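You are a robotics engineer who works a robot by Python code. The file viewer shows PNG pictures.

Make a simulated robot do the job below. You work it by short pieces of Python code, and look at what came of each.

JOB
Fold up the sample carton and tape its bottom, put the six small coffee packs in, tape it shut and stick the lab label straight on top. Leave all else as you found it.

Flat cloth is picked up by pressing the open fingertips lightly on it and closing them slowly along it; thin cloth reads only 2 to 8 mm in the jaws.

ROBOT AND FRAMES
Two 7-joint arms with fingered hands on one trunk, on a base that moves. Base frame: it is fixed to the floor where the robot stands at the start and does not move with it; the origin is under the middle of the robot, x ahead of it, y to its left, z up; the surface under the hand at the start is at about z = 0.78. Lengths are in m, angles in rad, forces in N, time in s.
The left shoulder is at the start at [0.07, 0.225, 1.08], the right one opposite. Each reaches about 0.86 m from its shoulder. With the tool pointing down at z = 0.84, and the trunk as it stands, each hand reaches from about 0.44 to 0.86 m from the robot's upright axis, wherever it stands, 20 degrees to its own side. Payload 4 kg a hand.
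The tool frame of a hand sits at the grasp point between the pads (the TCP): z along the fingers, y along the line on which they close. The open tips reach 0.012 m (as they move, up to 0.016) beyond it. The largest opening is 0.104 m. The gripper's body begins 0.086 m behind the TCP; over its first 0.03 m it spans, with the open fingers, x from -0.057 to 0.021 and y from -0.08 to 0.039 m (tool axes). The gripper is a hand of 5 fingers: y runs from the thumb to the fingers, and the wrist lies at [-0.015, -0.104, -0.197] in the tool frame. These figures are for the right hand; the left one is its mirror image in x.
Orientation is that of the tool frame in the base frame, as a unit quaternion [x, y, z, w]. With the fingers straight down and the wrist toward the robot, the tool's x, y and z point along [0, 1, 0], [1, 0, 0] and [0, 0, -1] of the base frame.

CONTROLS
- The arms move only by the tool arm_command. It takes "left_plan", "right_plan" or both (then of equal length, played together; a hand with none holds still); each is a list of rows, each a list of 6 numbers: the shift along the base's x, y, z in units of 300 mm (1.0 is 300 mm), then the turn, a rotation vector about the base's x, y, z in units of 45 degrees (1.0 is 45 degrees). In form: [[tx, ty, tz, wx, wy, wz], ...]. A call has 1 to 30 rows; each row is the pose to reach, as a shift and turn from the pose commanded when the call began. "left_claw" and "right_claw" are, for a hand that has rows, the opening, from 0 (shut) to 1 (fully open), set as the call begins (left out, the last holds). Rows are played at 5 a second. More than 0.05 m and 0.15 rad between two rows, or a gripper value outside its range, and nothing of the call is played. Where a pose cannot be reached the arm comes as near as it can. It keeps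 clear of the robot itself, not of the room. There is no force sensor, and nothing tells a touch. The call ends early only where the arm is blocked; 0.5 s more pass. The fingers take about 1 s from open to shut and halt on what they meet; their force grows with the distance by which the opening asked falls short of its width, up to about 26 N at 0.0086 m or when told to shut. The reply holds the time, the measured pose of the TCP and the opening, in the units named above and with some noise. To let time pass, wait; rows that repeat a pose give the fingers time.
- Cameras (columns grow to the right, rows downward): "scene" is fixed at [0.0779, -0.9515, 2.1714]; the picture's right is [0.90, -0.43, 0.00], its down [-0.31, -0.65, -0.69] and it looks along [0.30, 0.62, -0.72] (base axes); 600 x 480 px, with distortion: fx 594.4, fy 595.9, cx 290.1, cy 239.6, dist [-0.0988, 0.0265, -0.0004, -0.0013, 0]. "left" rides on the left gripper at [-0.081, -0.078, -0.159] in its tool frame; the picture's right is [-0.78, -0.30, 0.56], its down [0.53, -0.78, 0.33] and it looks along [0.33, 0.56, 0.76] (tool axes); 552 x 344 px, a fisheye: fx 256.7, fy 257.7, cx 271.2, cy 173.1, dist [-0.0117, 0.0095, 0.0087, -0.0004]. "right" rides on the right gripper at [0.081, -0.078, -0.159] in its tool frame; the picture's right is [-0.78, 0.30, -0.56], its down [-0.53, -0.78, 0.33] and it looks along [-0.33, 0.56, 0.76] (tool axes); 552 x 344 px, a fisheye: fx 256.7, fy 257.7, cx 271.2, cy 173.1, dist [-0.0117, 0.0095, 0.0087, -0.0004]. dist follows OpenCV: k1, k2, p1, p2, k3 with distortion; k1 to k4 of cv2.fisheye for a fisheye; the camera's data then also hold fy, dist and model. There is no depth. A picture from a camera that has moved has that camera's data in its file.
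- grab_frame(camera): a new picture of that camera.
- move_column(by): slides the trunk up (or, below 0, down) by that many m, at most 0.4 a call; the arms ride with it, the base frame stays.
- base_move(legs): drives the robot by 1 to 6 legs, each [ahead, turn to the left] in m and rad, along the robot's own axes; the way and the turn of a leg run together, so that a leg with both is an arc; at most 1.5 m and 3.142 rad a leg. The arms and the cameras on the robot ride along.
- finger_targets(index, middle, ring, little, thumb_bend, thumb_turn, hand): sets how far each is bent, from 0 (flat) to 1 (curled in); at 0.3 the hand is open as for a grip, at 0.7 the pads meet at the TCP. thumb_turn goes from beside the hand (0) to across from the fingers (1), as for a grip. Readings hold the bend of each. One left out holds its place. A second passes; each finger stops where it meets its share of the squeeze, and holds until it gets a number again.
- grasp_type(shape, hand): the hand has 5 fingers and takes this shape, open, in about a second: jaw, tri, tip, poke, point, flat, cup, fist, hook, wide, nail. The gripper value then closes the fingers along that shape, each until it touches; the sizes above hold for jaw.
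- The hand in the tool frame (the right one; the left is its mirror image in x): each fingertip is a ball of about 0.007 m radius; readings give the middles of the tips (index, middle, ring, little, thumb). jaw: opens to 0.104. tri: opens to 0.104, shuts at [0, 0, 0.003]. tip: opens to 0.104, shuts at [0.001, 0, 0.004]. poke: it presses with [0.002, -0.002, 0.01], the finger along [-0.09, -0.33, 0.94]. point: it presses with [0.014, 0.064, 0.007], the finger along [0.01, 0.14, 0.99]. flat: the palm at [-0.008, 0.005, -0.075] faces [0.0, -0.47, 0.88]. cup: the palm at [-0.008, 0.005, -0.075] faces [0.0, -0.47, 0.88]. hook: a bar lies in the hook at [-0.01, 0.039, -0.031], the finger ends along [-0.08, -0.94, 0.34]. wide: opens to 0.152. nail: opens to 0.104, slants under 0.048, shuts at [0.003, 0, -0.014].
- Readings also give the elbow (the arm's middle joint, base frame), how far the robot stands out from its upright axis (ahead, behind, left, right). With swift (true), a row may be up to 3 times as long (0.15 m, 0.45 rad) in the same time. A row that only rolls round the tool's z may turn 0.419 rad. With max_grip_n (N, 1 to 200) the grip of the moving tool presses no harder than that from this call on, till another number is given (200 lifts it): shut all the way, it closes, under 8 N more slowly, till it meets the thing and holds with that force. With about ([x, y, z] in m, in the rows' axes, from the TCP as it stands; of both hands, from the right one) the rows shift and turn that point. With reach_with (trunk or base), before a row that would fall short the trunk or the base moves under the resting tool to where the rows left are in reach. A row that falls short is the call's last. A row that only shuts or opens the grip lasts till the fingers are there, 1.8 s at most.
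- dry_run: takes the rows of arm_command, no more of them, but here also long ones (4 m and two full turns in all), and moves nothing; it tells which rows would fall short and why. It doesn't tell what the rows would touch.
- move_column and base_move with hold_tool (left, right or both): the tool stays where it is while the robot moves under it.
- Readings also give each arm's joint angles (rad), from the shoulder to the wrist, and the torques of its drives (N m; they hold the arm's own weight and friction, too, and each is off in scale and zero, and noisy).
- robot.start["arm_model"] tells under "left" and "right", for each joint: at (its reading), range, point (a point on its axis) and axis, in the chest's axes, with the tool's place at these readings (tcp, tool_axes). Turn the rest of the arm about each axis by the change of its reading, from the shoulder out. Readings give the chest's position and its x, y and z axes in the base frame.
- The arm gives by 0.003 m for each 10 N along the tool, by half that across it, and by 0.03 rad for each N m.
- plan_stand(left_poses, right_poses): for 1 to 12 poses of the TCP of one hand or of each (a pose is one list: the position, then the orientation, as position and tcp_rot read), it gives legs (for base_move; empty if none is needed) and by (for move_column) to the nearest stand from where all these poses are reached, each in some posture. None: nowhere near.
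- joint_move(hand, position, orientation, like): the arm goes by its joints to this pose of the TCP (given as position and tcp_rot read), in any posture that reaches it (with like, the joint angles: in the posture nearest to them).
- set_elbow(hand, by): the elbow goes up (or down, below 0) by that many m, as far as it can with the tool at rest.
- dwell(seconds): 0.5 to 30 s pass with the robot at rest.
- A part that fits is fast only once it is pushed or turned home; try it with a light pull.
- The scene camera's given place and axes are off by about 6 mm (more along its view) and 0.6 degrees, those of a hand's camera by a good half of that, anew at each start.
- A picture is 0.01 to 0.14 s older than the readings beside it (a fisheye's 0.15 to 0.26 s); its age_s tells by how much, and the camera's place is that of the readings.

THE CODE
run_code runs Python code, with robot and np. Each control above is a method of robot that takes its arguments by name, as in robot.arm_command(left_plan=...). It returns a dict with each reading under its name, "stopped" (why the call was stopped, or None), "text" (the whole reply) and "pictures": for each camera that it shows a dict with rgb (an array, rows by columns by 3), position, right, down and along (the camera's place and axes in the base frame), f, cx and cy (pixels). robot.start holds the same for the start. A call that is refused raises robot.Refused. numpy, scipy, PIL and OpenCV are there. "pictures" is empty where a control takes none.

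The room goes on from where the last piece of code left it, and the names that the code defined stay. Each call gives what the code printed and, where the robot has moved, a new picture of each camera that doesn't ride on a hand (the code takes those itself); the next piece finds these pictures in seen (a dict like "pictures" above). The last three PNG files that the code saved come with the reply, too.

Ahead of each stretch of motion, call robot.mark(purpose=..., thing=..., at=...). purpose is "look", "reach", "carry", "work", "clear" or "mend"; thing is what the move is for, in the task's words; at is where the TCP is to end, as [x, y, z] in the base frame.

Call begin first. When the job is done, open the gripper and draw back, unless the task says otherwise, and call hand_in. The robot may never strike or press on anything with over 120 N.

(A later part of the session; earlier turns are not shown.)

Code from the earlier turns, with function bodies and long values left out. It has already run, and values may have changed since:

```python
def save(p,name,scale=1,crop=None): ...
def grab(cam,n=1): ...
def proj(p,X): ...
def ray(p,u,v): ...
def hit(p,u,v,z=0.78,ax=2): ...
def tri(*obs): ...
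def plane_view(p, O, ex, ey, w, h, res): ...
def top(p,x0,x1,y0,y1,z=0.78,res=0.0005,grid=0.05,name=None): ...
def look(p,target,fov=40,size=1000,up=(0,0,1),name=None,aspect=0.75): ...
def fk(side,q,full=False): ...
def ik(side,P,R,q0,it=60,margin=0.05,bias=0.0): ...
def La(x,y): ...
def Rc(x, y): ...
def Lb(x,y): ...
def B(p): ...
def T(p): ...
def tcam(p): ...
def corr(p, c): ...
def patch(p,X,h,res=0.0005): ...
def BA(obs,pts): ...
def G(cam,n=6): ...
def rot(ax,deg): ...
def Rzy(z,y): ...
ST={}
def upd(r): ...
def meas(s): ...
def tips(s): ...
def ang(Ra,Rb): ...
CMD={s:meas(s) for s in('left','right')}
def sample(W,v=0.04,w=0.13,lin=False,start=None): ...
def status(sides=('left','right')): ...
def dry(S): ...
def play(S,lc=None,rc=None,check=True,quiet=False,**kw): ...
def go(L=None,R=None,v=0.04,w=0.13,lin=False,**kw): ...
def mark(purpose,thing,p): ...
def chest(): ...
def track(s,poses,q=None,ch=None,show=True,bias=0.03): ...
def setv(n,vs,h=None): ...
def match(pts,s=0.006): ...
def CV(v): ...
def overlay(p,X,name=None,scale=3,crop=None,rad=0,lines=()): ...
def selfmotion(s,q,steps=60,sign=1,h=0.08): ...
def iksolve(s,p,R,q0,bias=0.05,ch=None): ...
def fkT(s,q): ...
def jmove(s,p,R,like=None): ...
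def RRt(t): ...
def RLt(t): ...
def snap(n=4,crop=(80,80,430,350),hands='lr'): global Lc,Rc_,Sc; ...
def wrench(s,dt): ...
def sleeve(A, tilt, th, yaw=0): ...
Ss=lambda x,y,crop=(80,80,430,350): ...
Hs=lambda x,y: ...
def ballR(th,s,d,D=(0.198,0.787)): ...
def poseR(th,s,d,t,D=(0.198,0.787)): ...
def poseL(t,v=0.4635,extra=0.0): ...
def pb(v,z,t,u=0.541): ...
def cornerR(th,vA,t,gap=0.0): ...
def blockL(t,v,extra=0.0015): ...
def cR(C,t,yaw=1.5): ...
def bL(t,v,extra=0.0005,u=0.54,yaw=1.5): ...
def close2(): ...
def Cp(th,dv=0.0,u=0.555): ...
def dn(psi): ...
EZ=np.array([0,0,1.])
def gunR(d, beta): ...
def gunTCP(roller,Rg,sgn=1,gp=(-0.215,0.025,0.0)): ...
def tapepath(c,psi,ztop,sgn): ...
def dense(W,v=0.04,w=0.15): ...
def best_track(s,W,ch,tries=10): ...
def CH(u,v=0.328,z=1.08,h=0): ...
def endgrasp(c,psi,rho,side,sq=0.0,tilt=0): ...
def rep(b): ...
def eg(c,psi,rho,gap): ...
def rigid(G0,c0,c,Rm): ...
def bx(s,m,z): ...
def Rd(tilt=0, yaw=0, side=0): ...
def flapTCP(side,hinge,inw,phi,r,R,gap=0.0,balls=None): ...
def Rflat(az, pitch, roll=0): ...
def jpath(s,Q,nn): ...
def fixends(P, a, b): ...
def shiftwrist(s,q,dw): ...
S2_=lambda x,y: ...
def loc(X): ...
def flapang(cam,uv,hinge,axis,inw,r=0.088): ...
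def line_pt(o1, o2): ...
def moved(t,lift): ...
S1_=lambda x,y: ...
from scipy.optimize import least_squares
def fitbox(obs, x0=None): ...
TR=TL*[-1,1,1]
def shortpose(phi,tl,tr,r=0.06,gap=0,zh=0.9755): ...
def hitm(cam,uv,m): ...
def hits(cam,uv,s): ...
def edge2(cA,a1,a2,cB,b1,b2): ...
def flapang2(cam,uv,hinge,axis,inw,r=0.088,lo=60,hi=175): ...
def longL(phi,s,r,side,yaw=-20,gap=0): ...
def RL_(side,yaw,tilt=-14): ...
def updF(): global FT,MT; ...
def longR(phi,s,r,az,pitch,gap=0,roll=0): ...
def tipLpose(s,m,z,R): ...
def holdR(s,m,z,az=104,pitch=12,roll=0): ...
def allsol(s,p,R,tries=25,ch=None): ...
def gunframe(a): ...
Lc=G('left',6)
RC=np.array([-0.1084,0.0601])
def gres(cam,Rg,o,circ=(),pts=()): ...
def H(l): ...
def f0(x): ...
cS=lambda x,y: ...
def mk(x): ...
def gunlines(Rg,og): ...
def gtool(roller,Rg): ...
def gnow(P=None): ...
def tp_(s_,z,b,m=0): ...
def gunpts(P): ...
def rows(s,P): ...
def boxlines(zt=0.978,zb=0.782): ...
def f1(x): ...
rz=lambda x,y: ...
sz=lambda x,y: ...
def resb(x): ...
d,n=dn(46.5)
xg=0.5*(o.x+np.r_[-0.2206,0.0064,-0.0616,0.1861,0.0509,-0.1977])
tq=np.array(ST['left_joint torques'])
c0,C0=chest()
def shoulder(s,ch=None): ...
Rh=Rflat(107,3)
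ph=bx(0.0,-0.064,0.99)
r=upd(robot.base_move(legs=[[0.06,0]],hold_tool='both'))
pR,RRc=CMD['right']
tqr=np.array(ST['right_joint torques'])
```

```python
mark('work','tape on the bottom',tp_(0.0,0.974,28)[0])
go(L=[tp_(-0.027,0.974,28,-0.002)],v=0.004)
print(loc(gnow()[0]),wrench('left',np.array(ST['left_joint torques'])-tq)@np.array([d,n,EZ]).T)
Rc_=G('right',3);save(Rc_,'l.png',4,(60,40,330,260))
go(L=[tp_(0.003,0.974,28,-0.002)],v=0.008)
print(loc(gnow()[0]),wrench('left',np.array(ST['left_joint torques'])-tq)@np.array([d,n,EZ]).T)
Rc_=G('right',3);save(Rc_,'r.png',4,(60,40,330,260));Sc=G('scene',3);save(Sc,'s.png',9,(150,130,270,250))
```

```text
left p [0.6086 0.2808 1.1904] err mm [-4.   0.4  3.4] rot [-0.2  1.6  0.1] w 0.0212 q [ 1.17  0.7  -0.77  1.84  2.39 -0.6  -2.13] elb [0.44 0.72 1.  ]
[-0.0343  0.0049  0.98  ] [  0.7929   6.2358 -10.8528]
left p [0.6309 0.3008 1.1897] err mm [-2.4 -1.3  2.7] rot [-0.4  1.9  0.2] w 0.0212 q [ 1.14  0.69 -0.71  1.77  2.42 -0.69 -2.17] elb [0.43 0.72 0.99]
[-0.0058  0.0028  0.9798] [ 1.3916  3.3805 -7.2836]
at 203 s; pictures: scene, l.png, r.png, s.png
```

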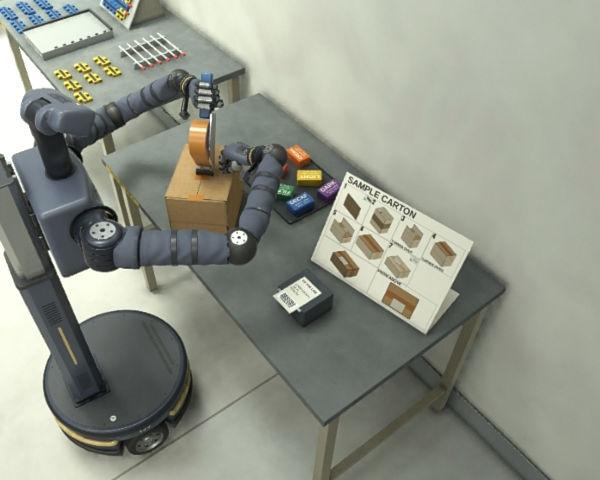

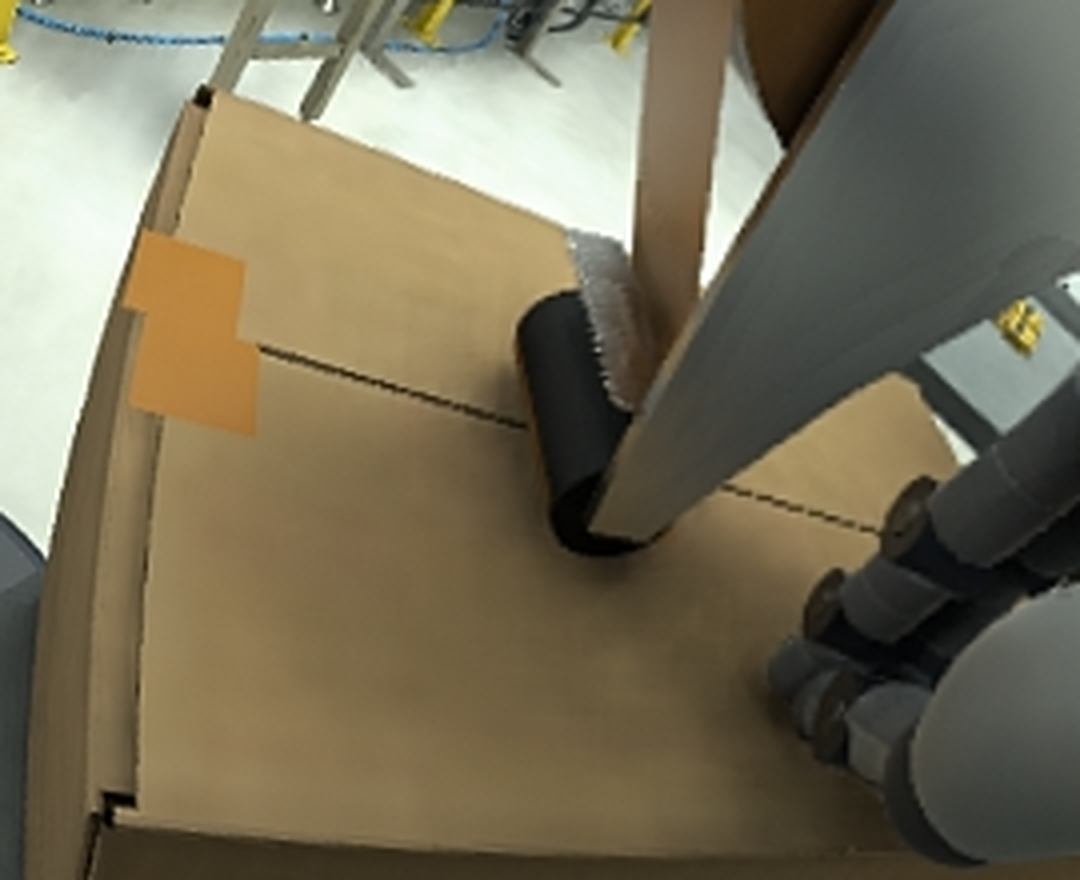

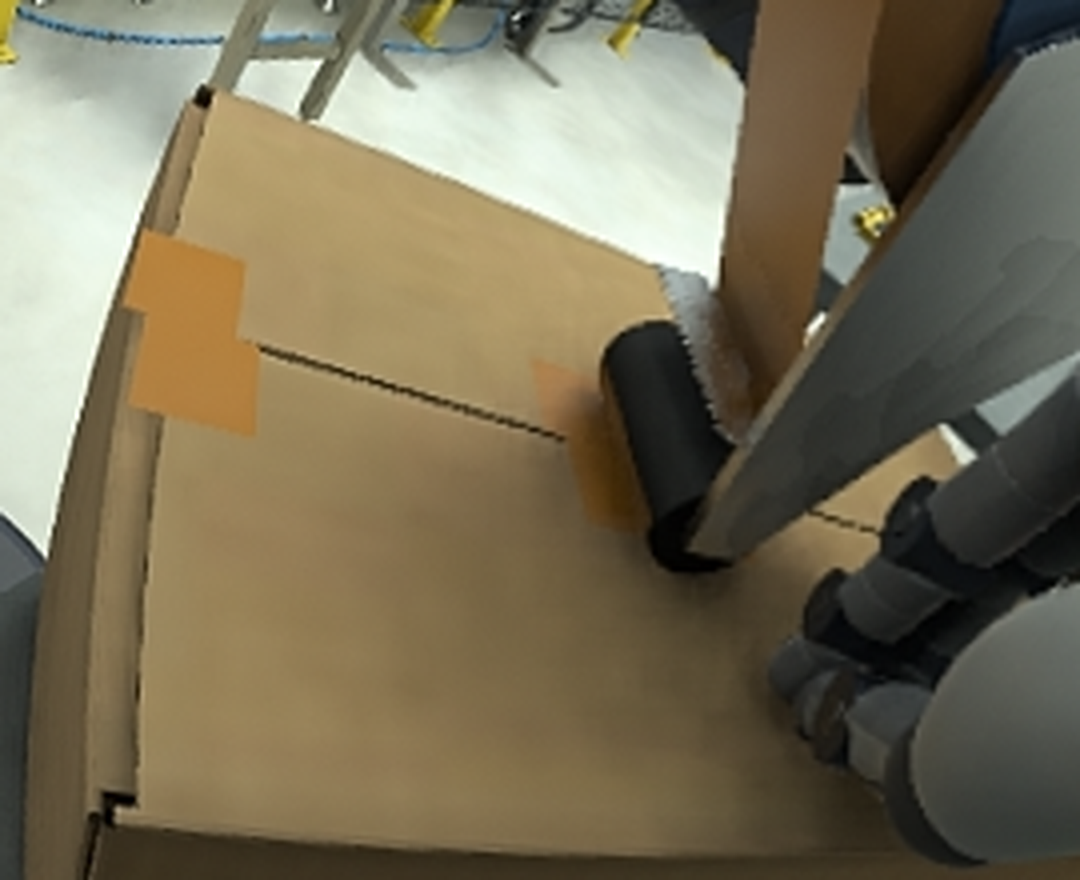

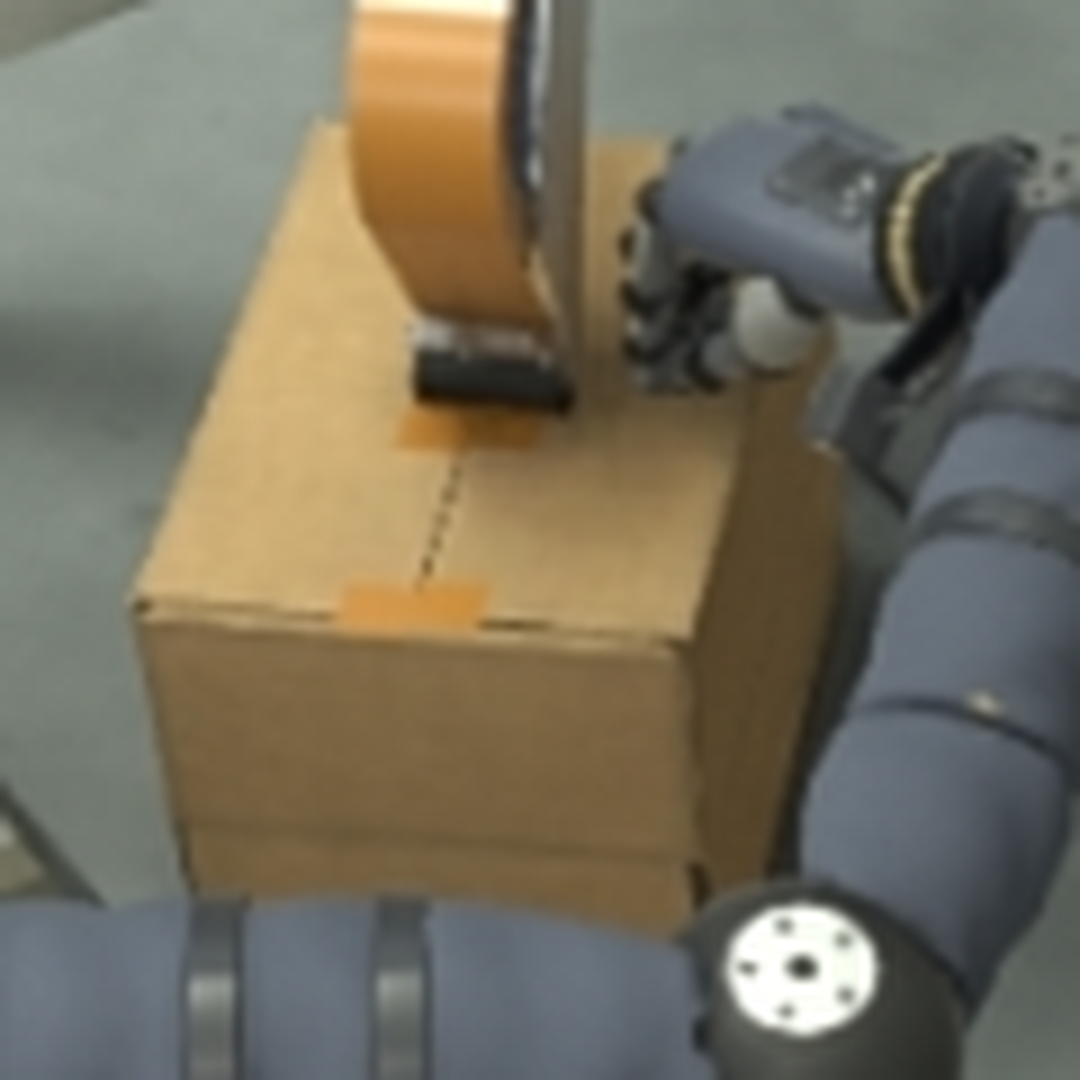

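```python
rq=lambda x,y:((x+.5)/4-.5+60,(y+.5)/4-.5+40)
sq=lambda x,y:((x+.5)/9-.5+150,(y+.5)/9-.5+130)
print('roller plate end',loc(hitm(Rc_,rq(692,530),-0.024)),'far end',loc(hitm(Rc_,rq(643,355),0.026)),'tri',loc(tri((Rc_,*rq(692,530)),(Sc,*sq(565,392)))[0]))
print('tape patch',[loc(hit(Rc_,*rq(*q),0.974)) for q in [(143,230),(245,260),(255,436),(130,403),(532,358),(595,527)]])
print('seam',[loc(hit(Rc_,*rq(*q),0.971)) for q in [(260,347),(560,437),(875,532)]])
print('scene corners',[loc(hit(Sc,*sq(*q),0.976)) for q in [(133,603),(692,642),(318,122),(640,140)]])
print('far-left corner R',loc(hitm(Rc_,rq(938,425),0.0925)),loc(hit(Rc_,*rq(938,425),0.977)))
def gplan(s_,z,b,Fs,Fz,m=0.0,cth=0.105,c0=0.00035):
    a=np.radians(b);h=np.array([np.sin(a),np.cos(a)]);l=np.array([-np.cos(a),np.sin(a)]);r=-0.22*h-0.031*l
    th=cth*(r[0]*Fz-r[1]*Fs);dl=th*np.array([-r[1],r[0]])+c0*np.array([Fs,Fz])
    return s_-dl[0],z-dl[1],b+np.degrees(th),m
print(np.round(gplan(-0.016,0.9845,33,-1.5,7.5),4))
```

```text
roller plate end [-0.0199 -0.024   0.983 ] far end [-0.0209  0.026   0.9872] tri [-0.0182 -0.0242  0.9855]
tape patch [array([-0.1357,  0.0297,  0.974 ]), array([-0.1131,  0.0307,  0.974 ]), array([-0.1079, -0.0188,  0.974 ]), array([-0.1308, -0.0187,  0.974 ]), array([-0.0428,  0.0297,  0.974 ]), array([-0.0371, -0.0202,  0.974 ])]
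seam [array([-0.1071,  0.0088,  0.971 ]), array([-0.0376,  0.0084,  0.971 ]), array([0.0653, 0.0081, 0.971 ])]
scene corners [array([-0.1245,  0.0992,  0.976 ]), array([-0.1197, -0.0863,  0.976 ]), array([0.1323, 0.098 , 0.976 ]), array([ 0.1366, -0.0194,  0.976 ])]
far-left corner R [0.1552 0.0925 0.9654] [0.1284 0.0706 0.977 ]
[ 0.0058  0.972  26.9493  0.    ]
at 203 s; pictures: none, as the robot has not moved
```

```python
def gp(*a,**k): return tp_(*gplan(*a,**k))
ZC=0.9845
PL=[(0.04,ZC,36,-1.5,8.5),(0.105,ZC,42,-1.5,8.5),(0.128,ZC,46,-1.5,8.0),(0.139,0.984,51,2.5,7.0),(0.1437,0.980,56,5.5,4.8),(0.1453,0.973,60,7.8,1.8),(0.1453,0.955,63,8,1.5),(0.1453,0.930,63,8,1.5)]
for a in PL: print(np.round(gplan(*a),4))
S=sample({'left':[gp(*a,m=-0.001) for a in PL]},[0.012,0.012,0.008,0.005,0.005,0.005,0.007,0.008],0.07);print(len(S['left']),dry(S)[:200])
mark('work','tape on the bottom',S['left'][-1][0])
play(S);status(['right'])
print(loc(gnow()[0]),wrench('left',np.array(ST['left_joint torques'])-tq)@np.array([d,n,EZ]).T)
snap(crop=(130,70,330,270))
```

```text
[ 0.0648  0.9686 28.8993  0.    ]
[ 0.1313  0.9642 33.9878  0.    ]
[ 0.1535  0.9622 37.8395  0.    ]
[ 0.1493  0.9712 47.0662  0.    ]
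[ 0.1414  0.9788 56.1547  0.    ]
[ 0.1318  0.9862 64.5262  0.    ]
[ 0.1325  0.9687 67.4944  0.    ]
[ 0.1325  0.9437 67.4944  0.    ]
39 every row is in reach
left fingertips at the last pose, as now bent (base frame): [[0.657, 0.663, 1.058], [0.668, 0.679, 1.055], [0.675, 0.691, 1.059], [0.682, 0.694, 1.068], [0.67, 0.638, 1.08]]
left p [0.8029 0.4852 1.0727] err mm [-3.1 -0.5  0.8] rot [-0.8  2.2 -0.4] w 0.0212 q [ 0.92  0.37 -0.07  0.87  2.48 -1.3  -2.21] elb [0.44 0.63 0.92]
right p [0.586  0.2623 0.9841] err mm [-1.2 -1.   7.1] rot [ 0.4 -0.3  0.1] w 0.0 q [ 1.47  0.54 -1.31  1.35  2.44 -1.31 -1.22] elb [ 0.41 -0.09  1.06]
[0.126  0.0047 0.9526] [-9.394   8.9902  1.0923]
at 212 s; pictures: scene, l.png, r.png, s.png
```

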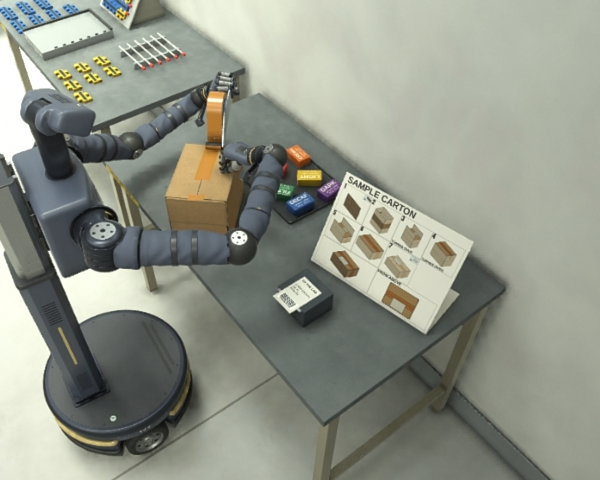

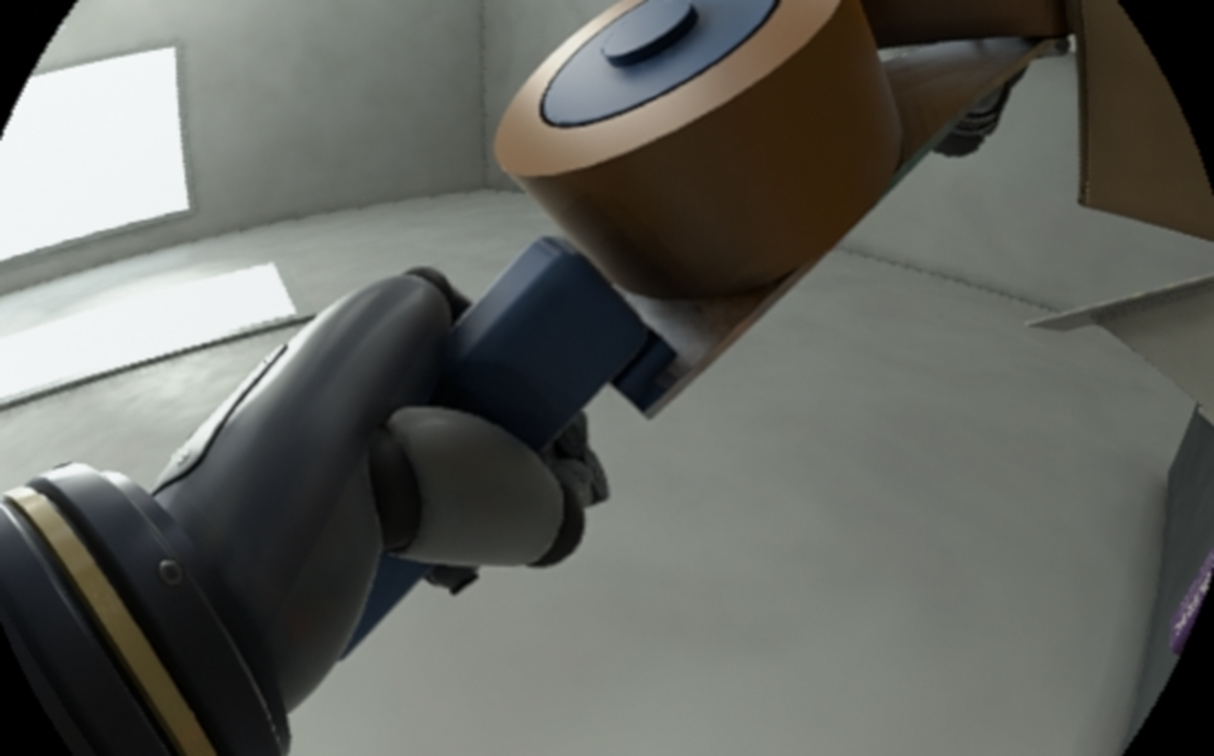

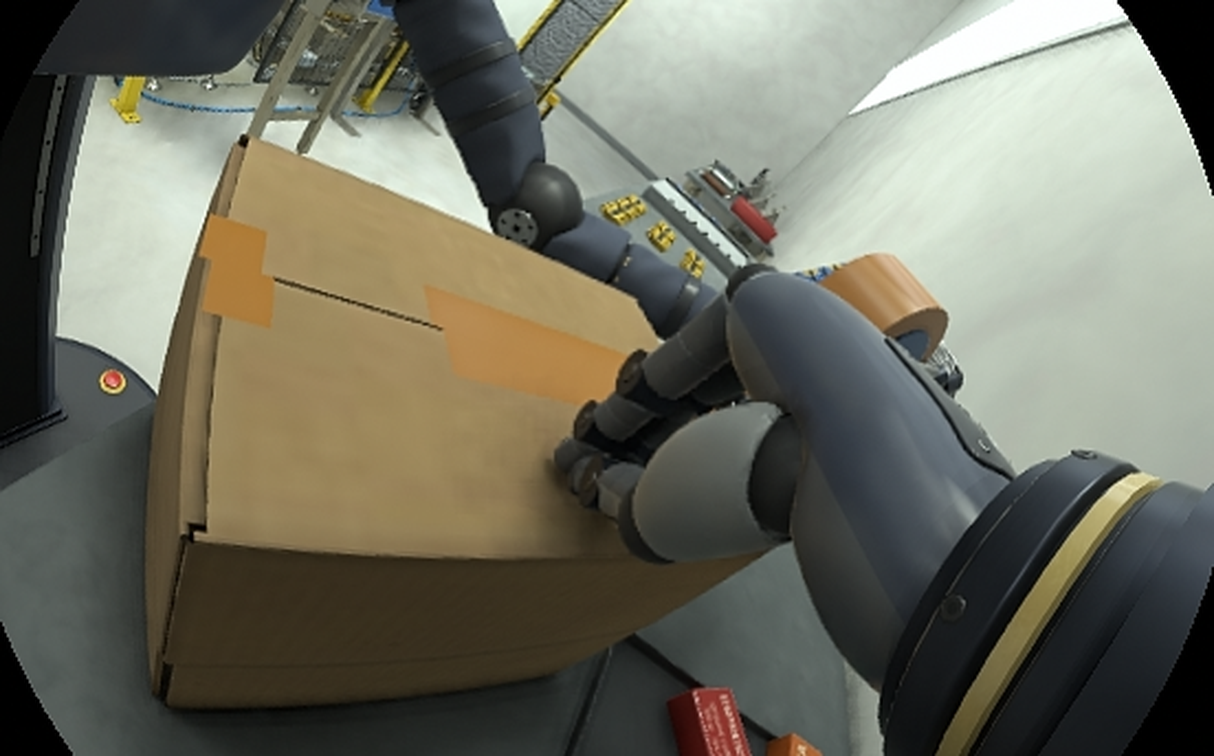

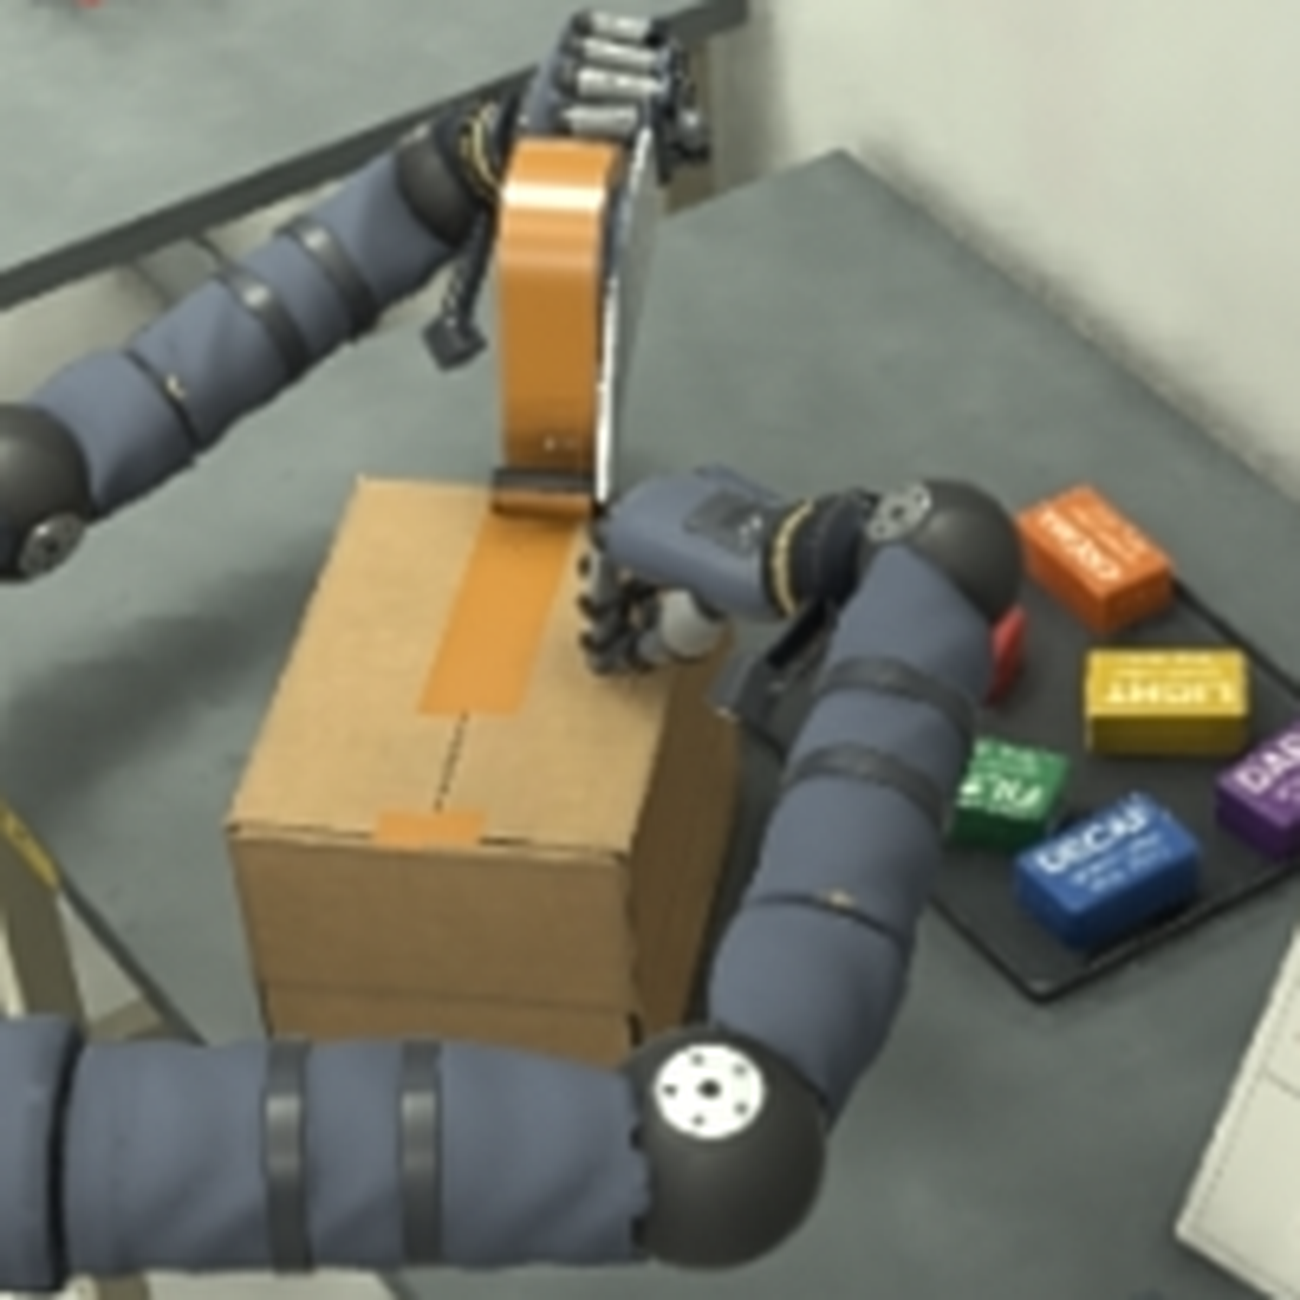

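```python
pt,Rt=meas('left')
sq=lambda x,y:((x+.5)/6.5-.5+130,(y+.5)/6.5-.5+70)
def f1(x):
    Rg,o=mk(x)
    return gres(Lc,Rg,o,[((RC,0.055,0.026),H([(495,148),(505,170),(535,178),(590,165),(660,137),(740,92),(800,45),(838,3),(520,95),(570,38),(615,3)])),((RC,0.038,0.026),H([(541,106),(548,122),(575,127),(640,110),(700,78),(750,38),(778,2),(570,52),(630,10)])),((RC,0.055,-0.022),H([(620,284),(680,299),(740,292),(800,262),(860,218),(897,170)]))],
      [((-0.1851,0.018,-0.029),Hs(650,418),1)])+gres(Sc,Rg,o,[],[((0,0,0.026),sq(490,498),0.3),((0,0,-0.024),sq(590,503),0.3)])
oo=least_squares(f1,xg,x_scale=[.01,.01,.01,.1,.1,.1],loss='soft_l1',f_scale=0.002,jac='3-point');print(oo.x.round(4),np.degrees(oo.x[3:]).round(1),np.abs(oo.fun).max(),np.degrees(xg[3:]).round(1))
Rg,og=mk(oo.x);print(loc(og),(np.array([d,n,EZ])@Rg).round(3),np.degrees(np.arctan2(-Rg[:,0]@d,-Rg[2,0])))
print('left cam',loc(Lc['position']),'far wall top edge',[loc(hit(Lc,*Hs(*q),0.974)) for q in [(1082,203),(1077,100),(1078,10)]],[loc(hits(Lc,Hs(*q),0.133)) for q in [(1082,203),(1077,100),(1078,10),(1210,240)]])
overlay(Lc,[],'l.png',6,(380,0,552,140),lines=gunlines(Rg,og)+boxlines(0.975));overlay(Sc,[],'s.png',10,(170,70,270,190),lines=gunlines(Rg,og)+boxlines(0.975));
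```

```text
[-0.217   0.0367 -0.0524  0.1569  0.0712 -0.3414] [  9.    4.1 -19.6] 0.0012744961360005253 [ 10.6   2.6 -11. ]
[ 0.1127 -0.0003  0.9837] [[-0.979 -0.202  0.006]
 [ 0.004  0.009  1.   ]
 [-0.202  0.979 -0.008]] 78.32929635296787
left cam [0.3039 0.0776 0.9443] far wall top edge [array([ 0.1068, -0.1157,  0.974 ]), array([ 0.1202, -0.053 ,  0.974 ]), array([ 0.1026, -0.0272,  0.974 ])] [array([ 0.133, -0.09 ,  0.97 ]), array([ 0.133 , -0.0439,  0.9719]), array([ 0.133 , -0.0114,  0.9695]), array([ 0.133 , -0.091 ,  0.9188])]
at 212 s; pictures: l.png, s.png
```

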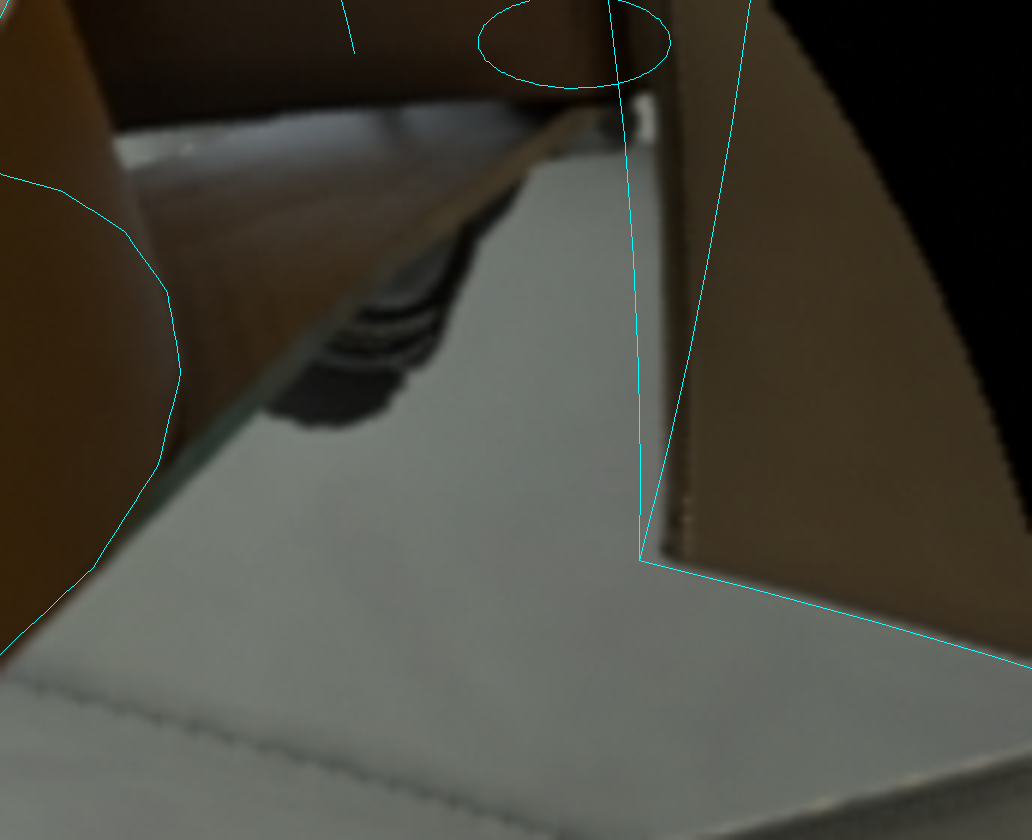

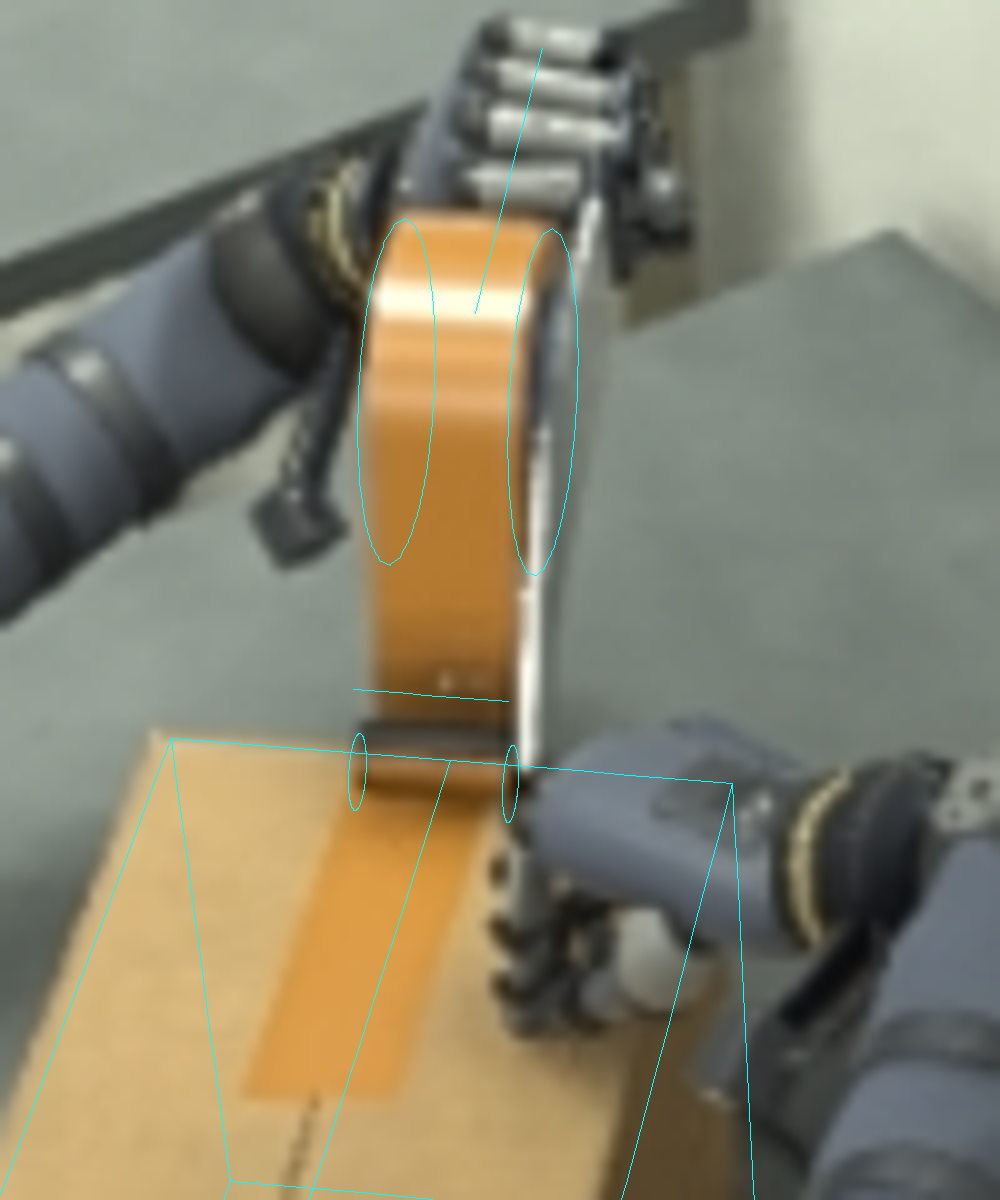

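```python
pL,RLc=CMD['left']
mark('work','tape on the bottom',pL+0.02*d+0.04*EZ)
go(L=[(pL+0.016*d-0.002*EZ,RLc),(pL+0.018*d+0.018*EZ,RLc),(pL+0.018*d+0.041*EZ,RLc)],v=[0.006,0.008,0.008],lin=True)
Lc=G('left',6);Sc=G('scene',6);save(Lc,'l.png',2.2);save(Sc,'s.png',10,(170,70,270,190))
```

```text
left p [0.8152 0.4971 1.1138] err mm [-3.2 -1.6  0.9] rot [ 0.4  0.1 -0.2] w 0.0219 q [ 1.03  0.38 -0.07  0.78  2.45 -1.34 -2.19] elb [0.46 0.64 0.95]
at 214 s; pictures: scene, l.png, s.png
```

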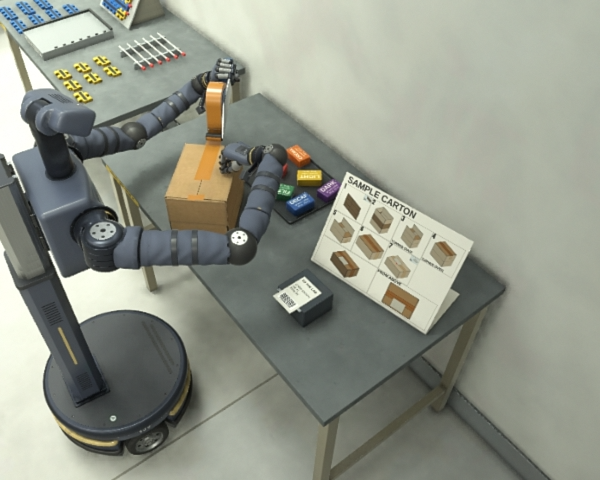

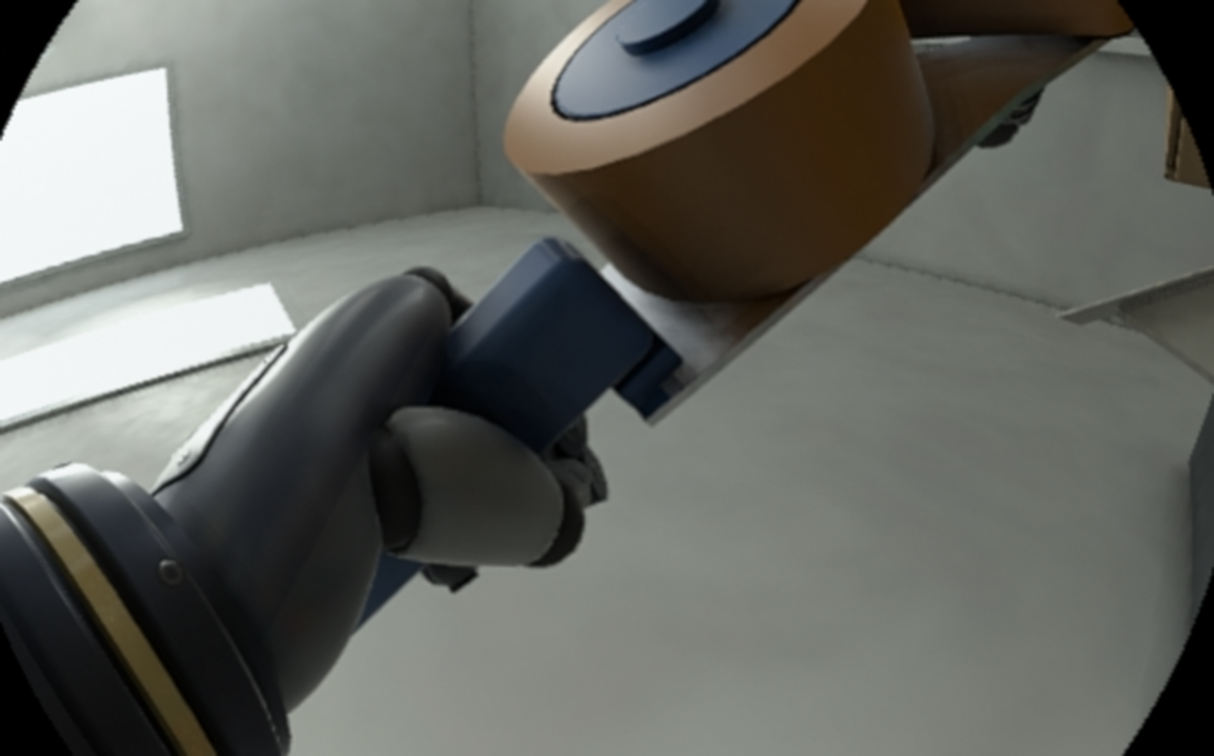

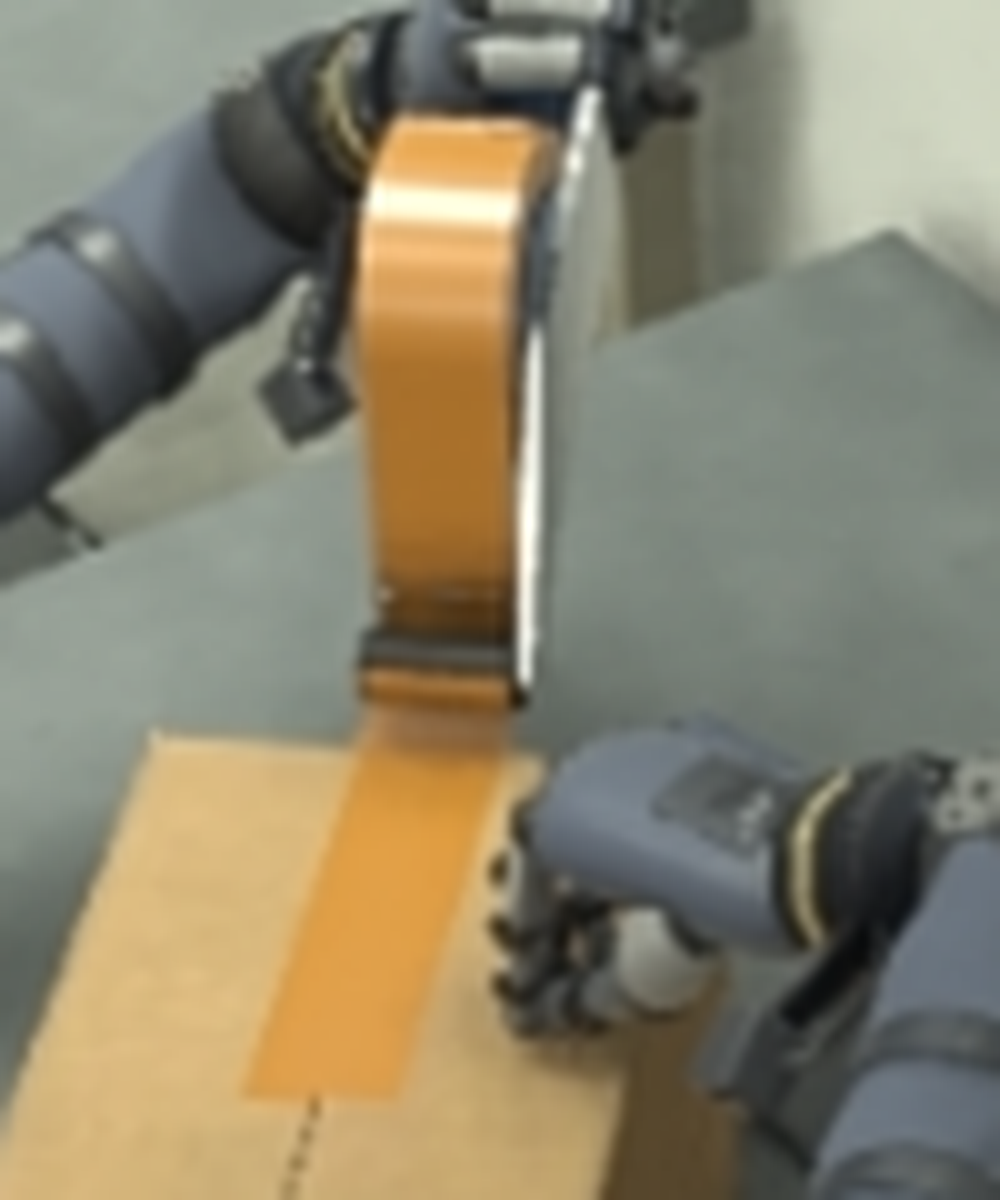

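```python
pt,Rt=meas('left')
sq=lambda x,y:((x+.5)/10-.5+170,(y+.5)/10-.5+70)
def f1(x):
    Rg,o=mk(x)
    return gres(Lc,Rg,o,[((RC,0.055,0.026),H([(503,143),(513,165),(545,175),(600,163),(670,136),(750,94),(820,45),(864,3),(528,92),(578,35),(612,3)])),((RC,0.038,0.026),H([(552,98),(560,115),(590,120),(655,104),(715,73),(765,35),(795,2),(582,44),(630,5)])),((RC,0.055,-0.022),H([(640,287),(700,302),(760,297),(820,272),(880,230),(922,185)]))],
      [((-0.1851,0.018,-0.029),Hs(650,426),1)])+gres(Sc,Rg,o,[],[((0,0,0.026),sq(360,662),0.3),((0,0,-0.024),sq(522,670),0.3)])
oo=least_squares(f1,oo.x,x_scale=[.01,.01,.01,.1,.1,.1],loss='soft_l1',f_scale=0.002,jac='3-point');print(oo.x.round(4),np.degrees(oo.x[3:]).round(1),np.abs(oo.fun).max())
Rg,og=mk(oo.x);print(loc(og),(np.array([d,n,EZ])@Rg).round(3),np.degrees(np.arctan2(-Rg[:,0]@d,-Rg[2,0])))
print('far right corner',loc(hits(Lc,Hs(1168,180),0.133)),loc(hitm(Lc,Hs(1168,180),-0.09)))
print('scene: far edge',loc(hit(Sc,*sq(425,750),0.972)),'roller',loc(hitm(Sc,sq(441,666),0.0)))
overlay(Lc,[],'l.png',2.2,lines=gunlines(Rg,og));overlay(Sc,[],'s.png',10,(170,70,270,190),lines=gunlines(Rg,og)+boxlines(0.972));
```

```text
[-0.2211  0.0191 -0.0616  0.1669  0.0536 -0.2695] [  9.6   3.1 -15.4] 0.0017399744739217571
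[0.1406 0.0029 0.9981] [[-0.95  -0.312  0.01 ]
 [ 0.007  0.012  1.   ]
 [-0.312  0.95  -0.009]] 71.80574955563264
far right corner [ 0.133  -0.0902  0.9701] [ 0.1333 -0.09    0.9701]
scene: far edge [0.141  0.0102 0.972 ] roller [ 0.1323 -0.      1.0133]
at 214 s; pictures: l.png, s.png
```

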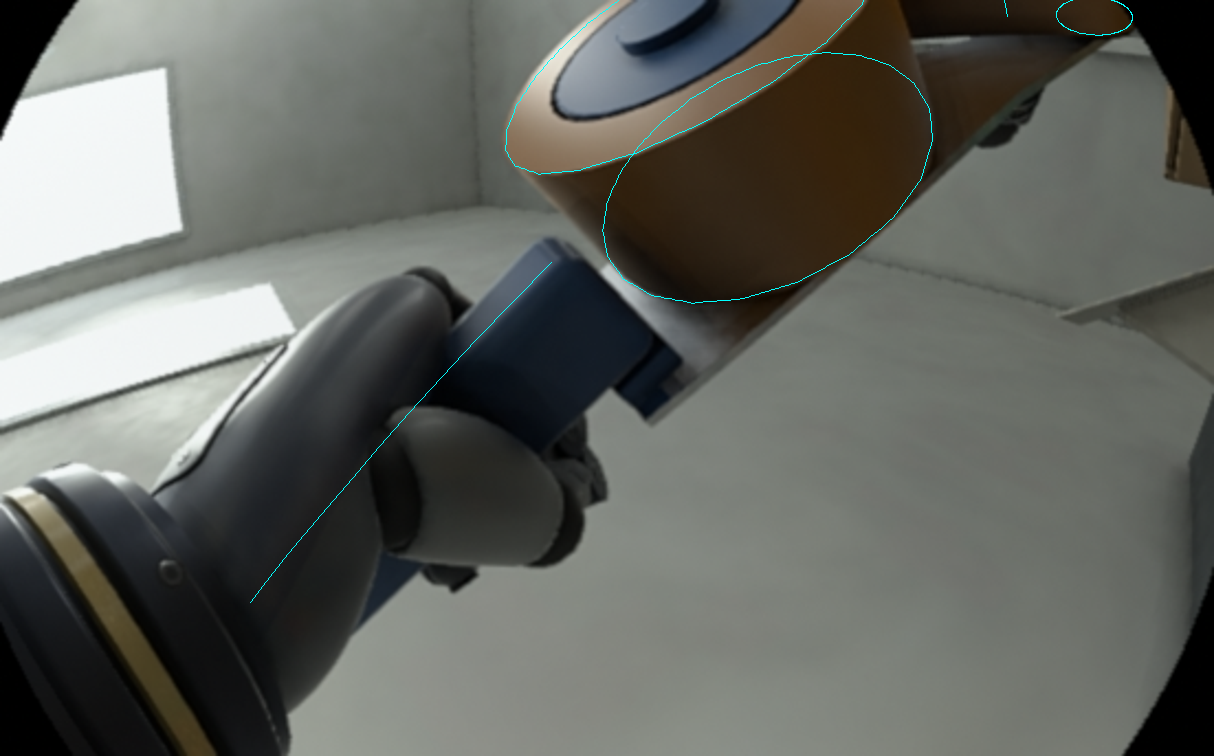

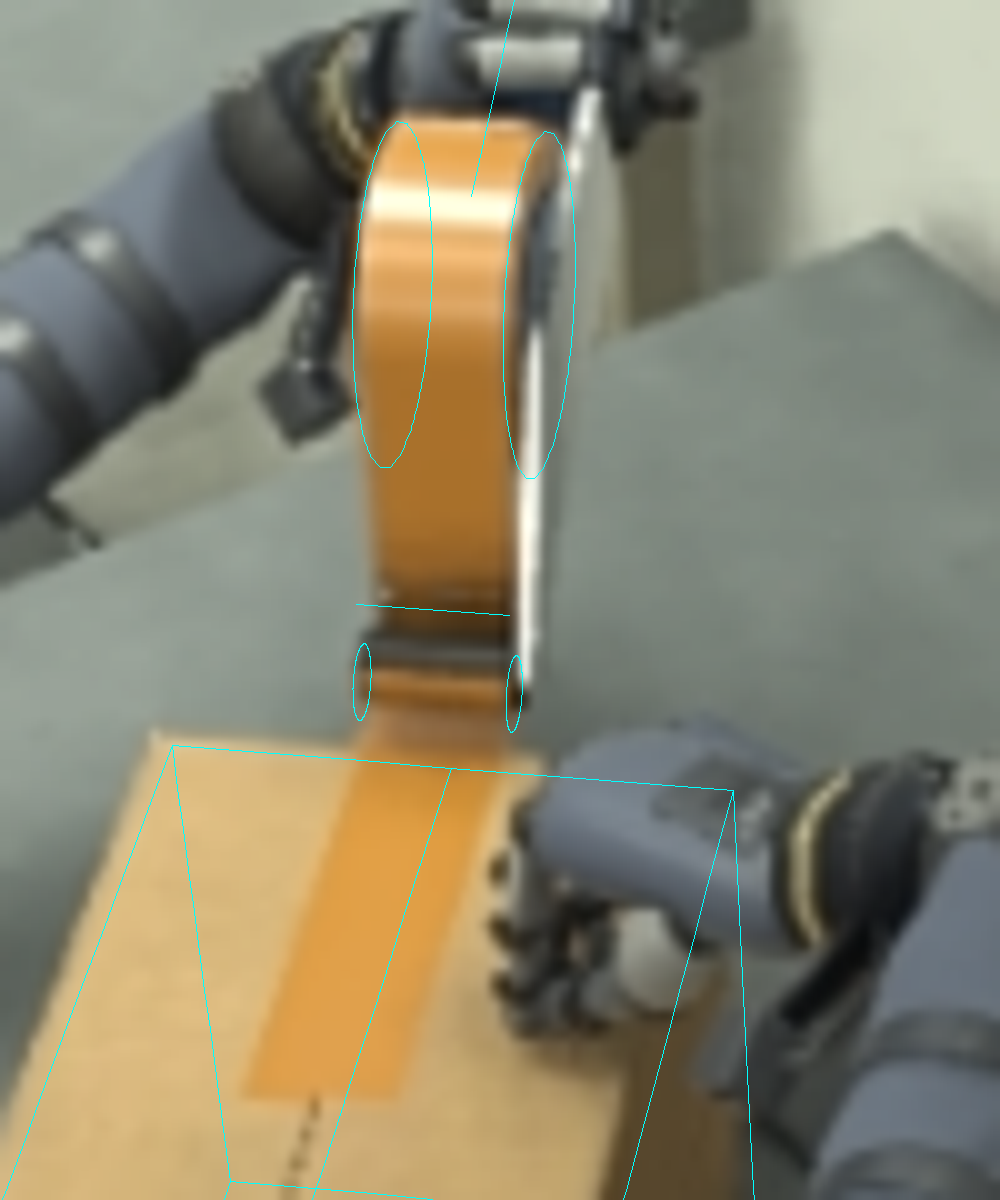

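```python
pL,RLc=CMD['left'];o0=loc(og)
def rel(s_,z): return (pL+(s_-o0[0])*d+(z-o0[2])*EZ,RLc)
mark('work','tape on the bottom',rel(0.136,0.935)[0])
go(L=[rel(0.151,0.988),rel(0.151,0.969)],v=0.008)
tq2=np.array(ST['left_joint torques'])
go(L=[rel(0.136,0.969)],v=0.005)
print(wrench('left',np.array(ST['left_joint torques'])-tq2)@np.array([d,n,EZ]).T)
Lc=G('left',4);save(Lc,'r.png',6,(380,0,552,140))
go(L=[rel(0.136,0.932)],v=0.007)
print(wrench('left',np.array(ST['left_joint torques'])-tq2)@np.array([d,n,EZ]).T);status(['right'])
Lc=G('left',6);Sc=G('scene',6);save(Lc,'l.png',2.2);save(Sc,'s.png',10,(170,70,270,190))
```

```text
left p [0.823  0.5059 1.0843] err mm [-2.6 -0.4  0.5] rot [ 0.2  0.  -0.3] w 0.022 q [ 1.06  0.37 -0.06  0.63  2.44 -1.44 -2.27] elb [0.46 0.64 0.96]
left p [0.8114 0.4952 1.0852] err mm [-3.8 -0.2  1.4] rot [ 0.5 -0.1 -0.4] w 0.022 q [ 0.99  0.37 -0.05  0.76  2.44 -1.38 -2.23] elb [0.45 0.63 0.94]
[-0.7925 -1.4555 -0.676 ]
left p [0.8119 0.4958 1.045 ] err mm [-3.3  0.4 -1.8] rot [ 0.3  0.  -0.4] w 0.022 q [ 0.97  0.36 -0.06  0.67  2.46 -1.44 -2.32] elb [0.45 0.63 0.93]
[-1.2834  0.5899 -1.4784]
right p [0.586  0.2624 0.9841] err mm [-1.2 -0.9  7.1] rot [ 0.4 -0.2  0.2] w 0.0 q [ 1.47  0.54 -1.31  1.35  2.44 -1.31 -1.22] elb [ 0.41 -0.09  1.06]
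at 218 s; pictures: scene, r.png, l.png, s.png
```

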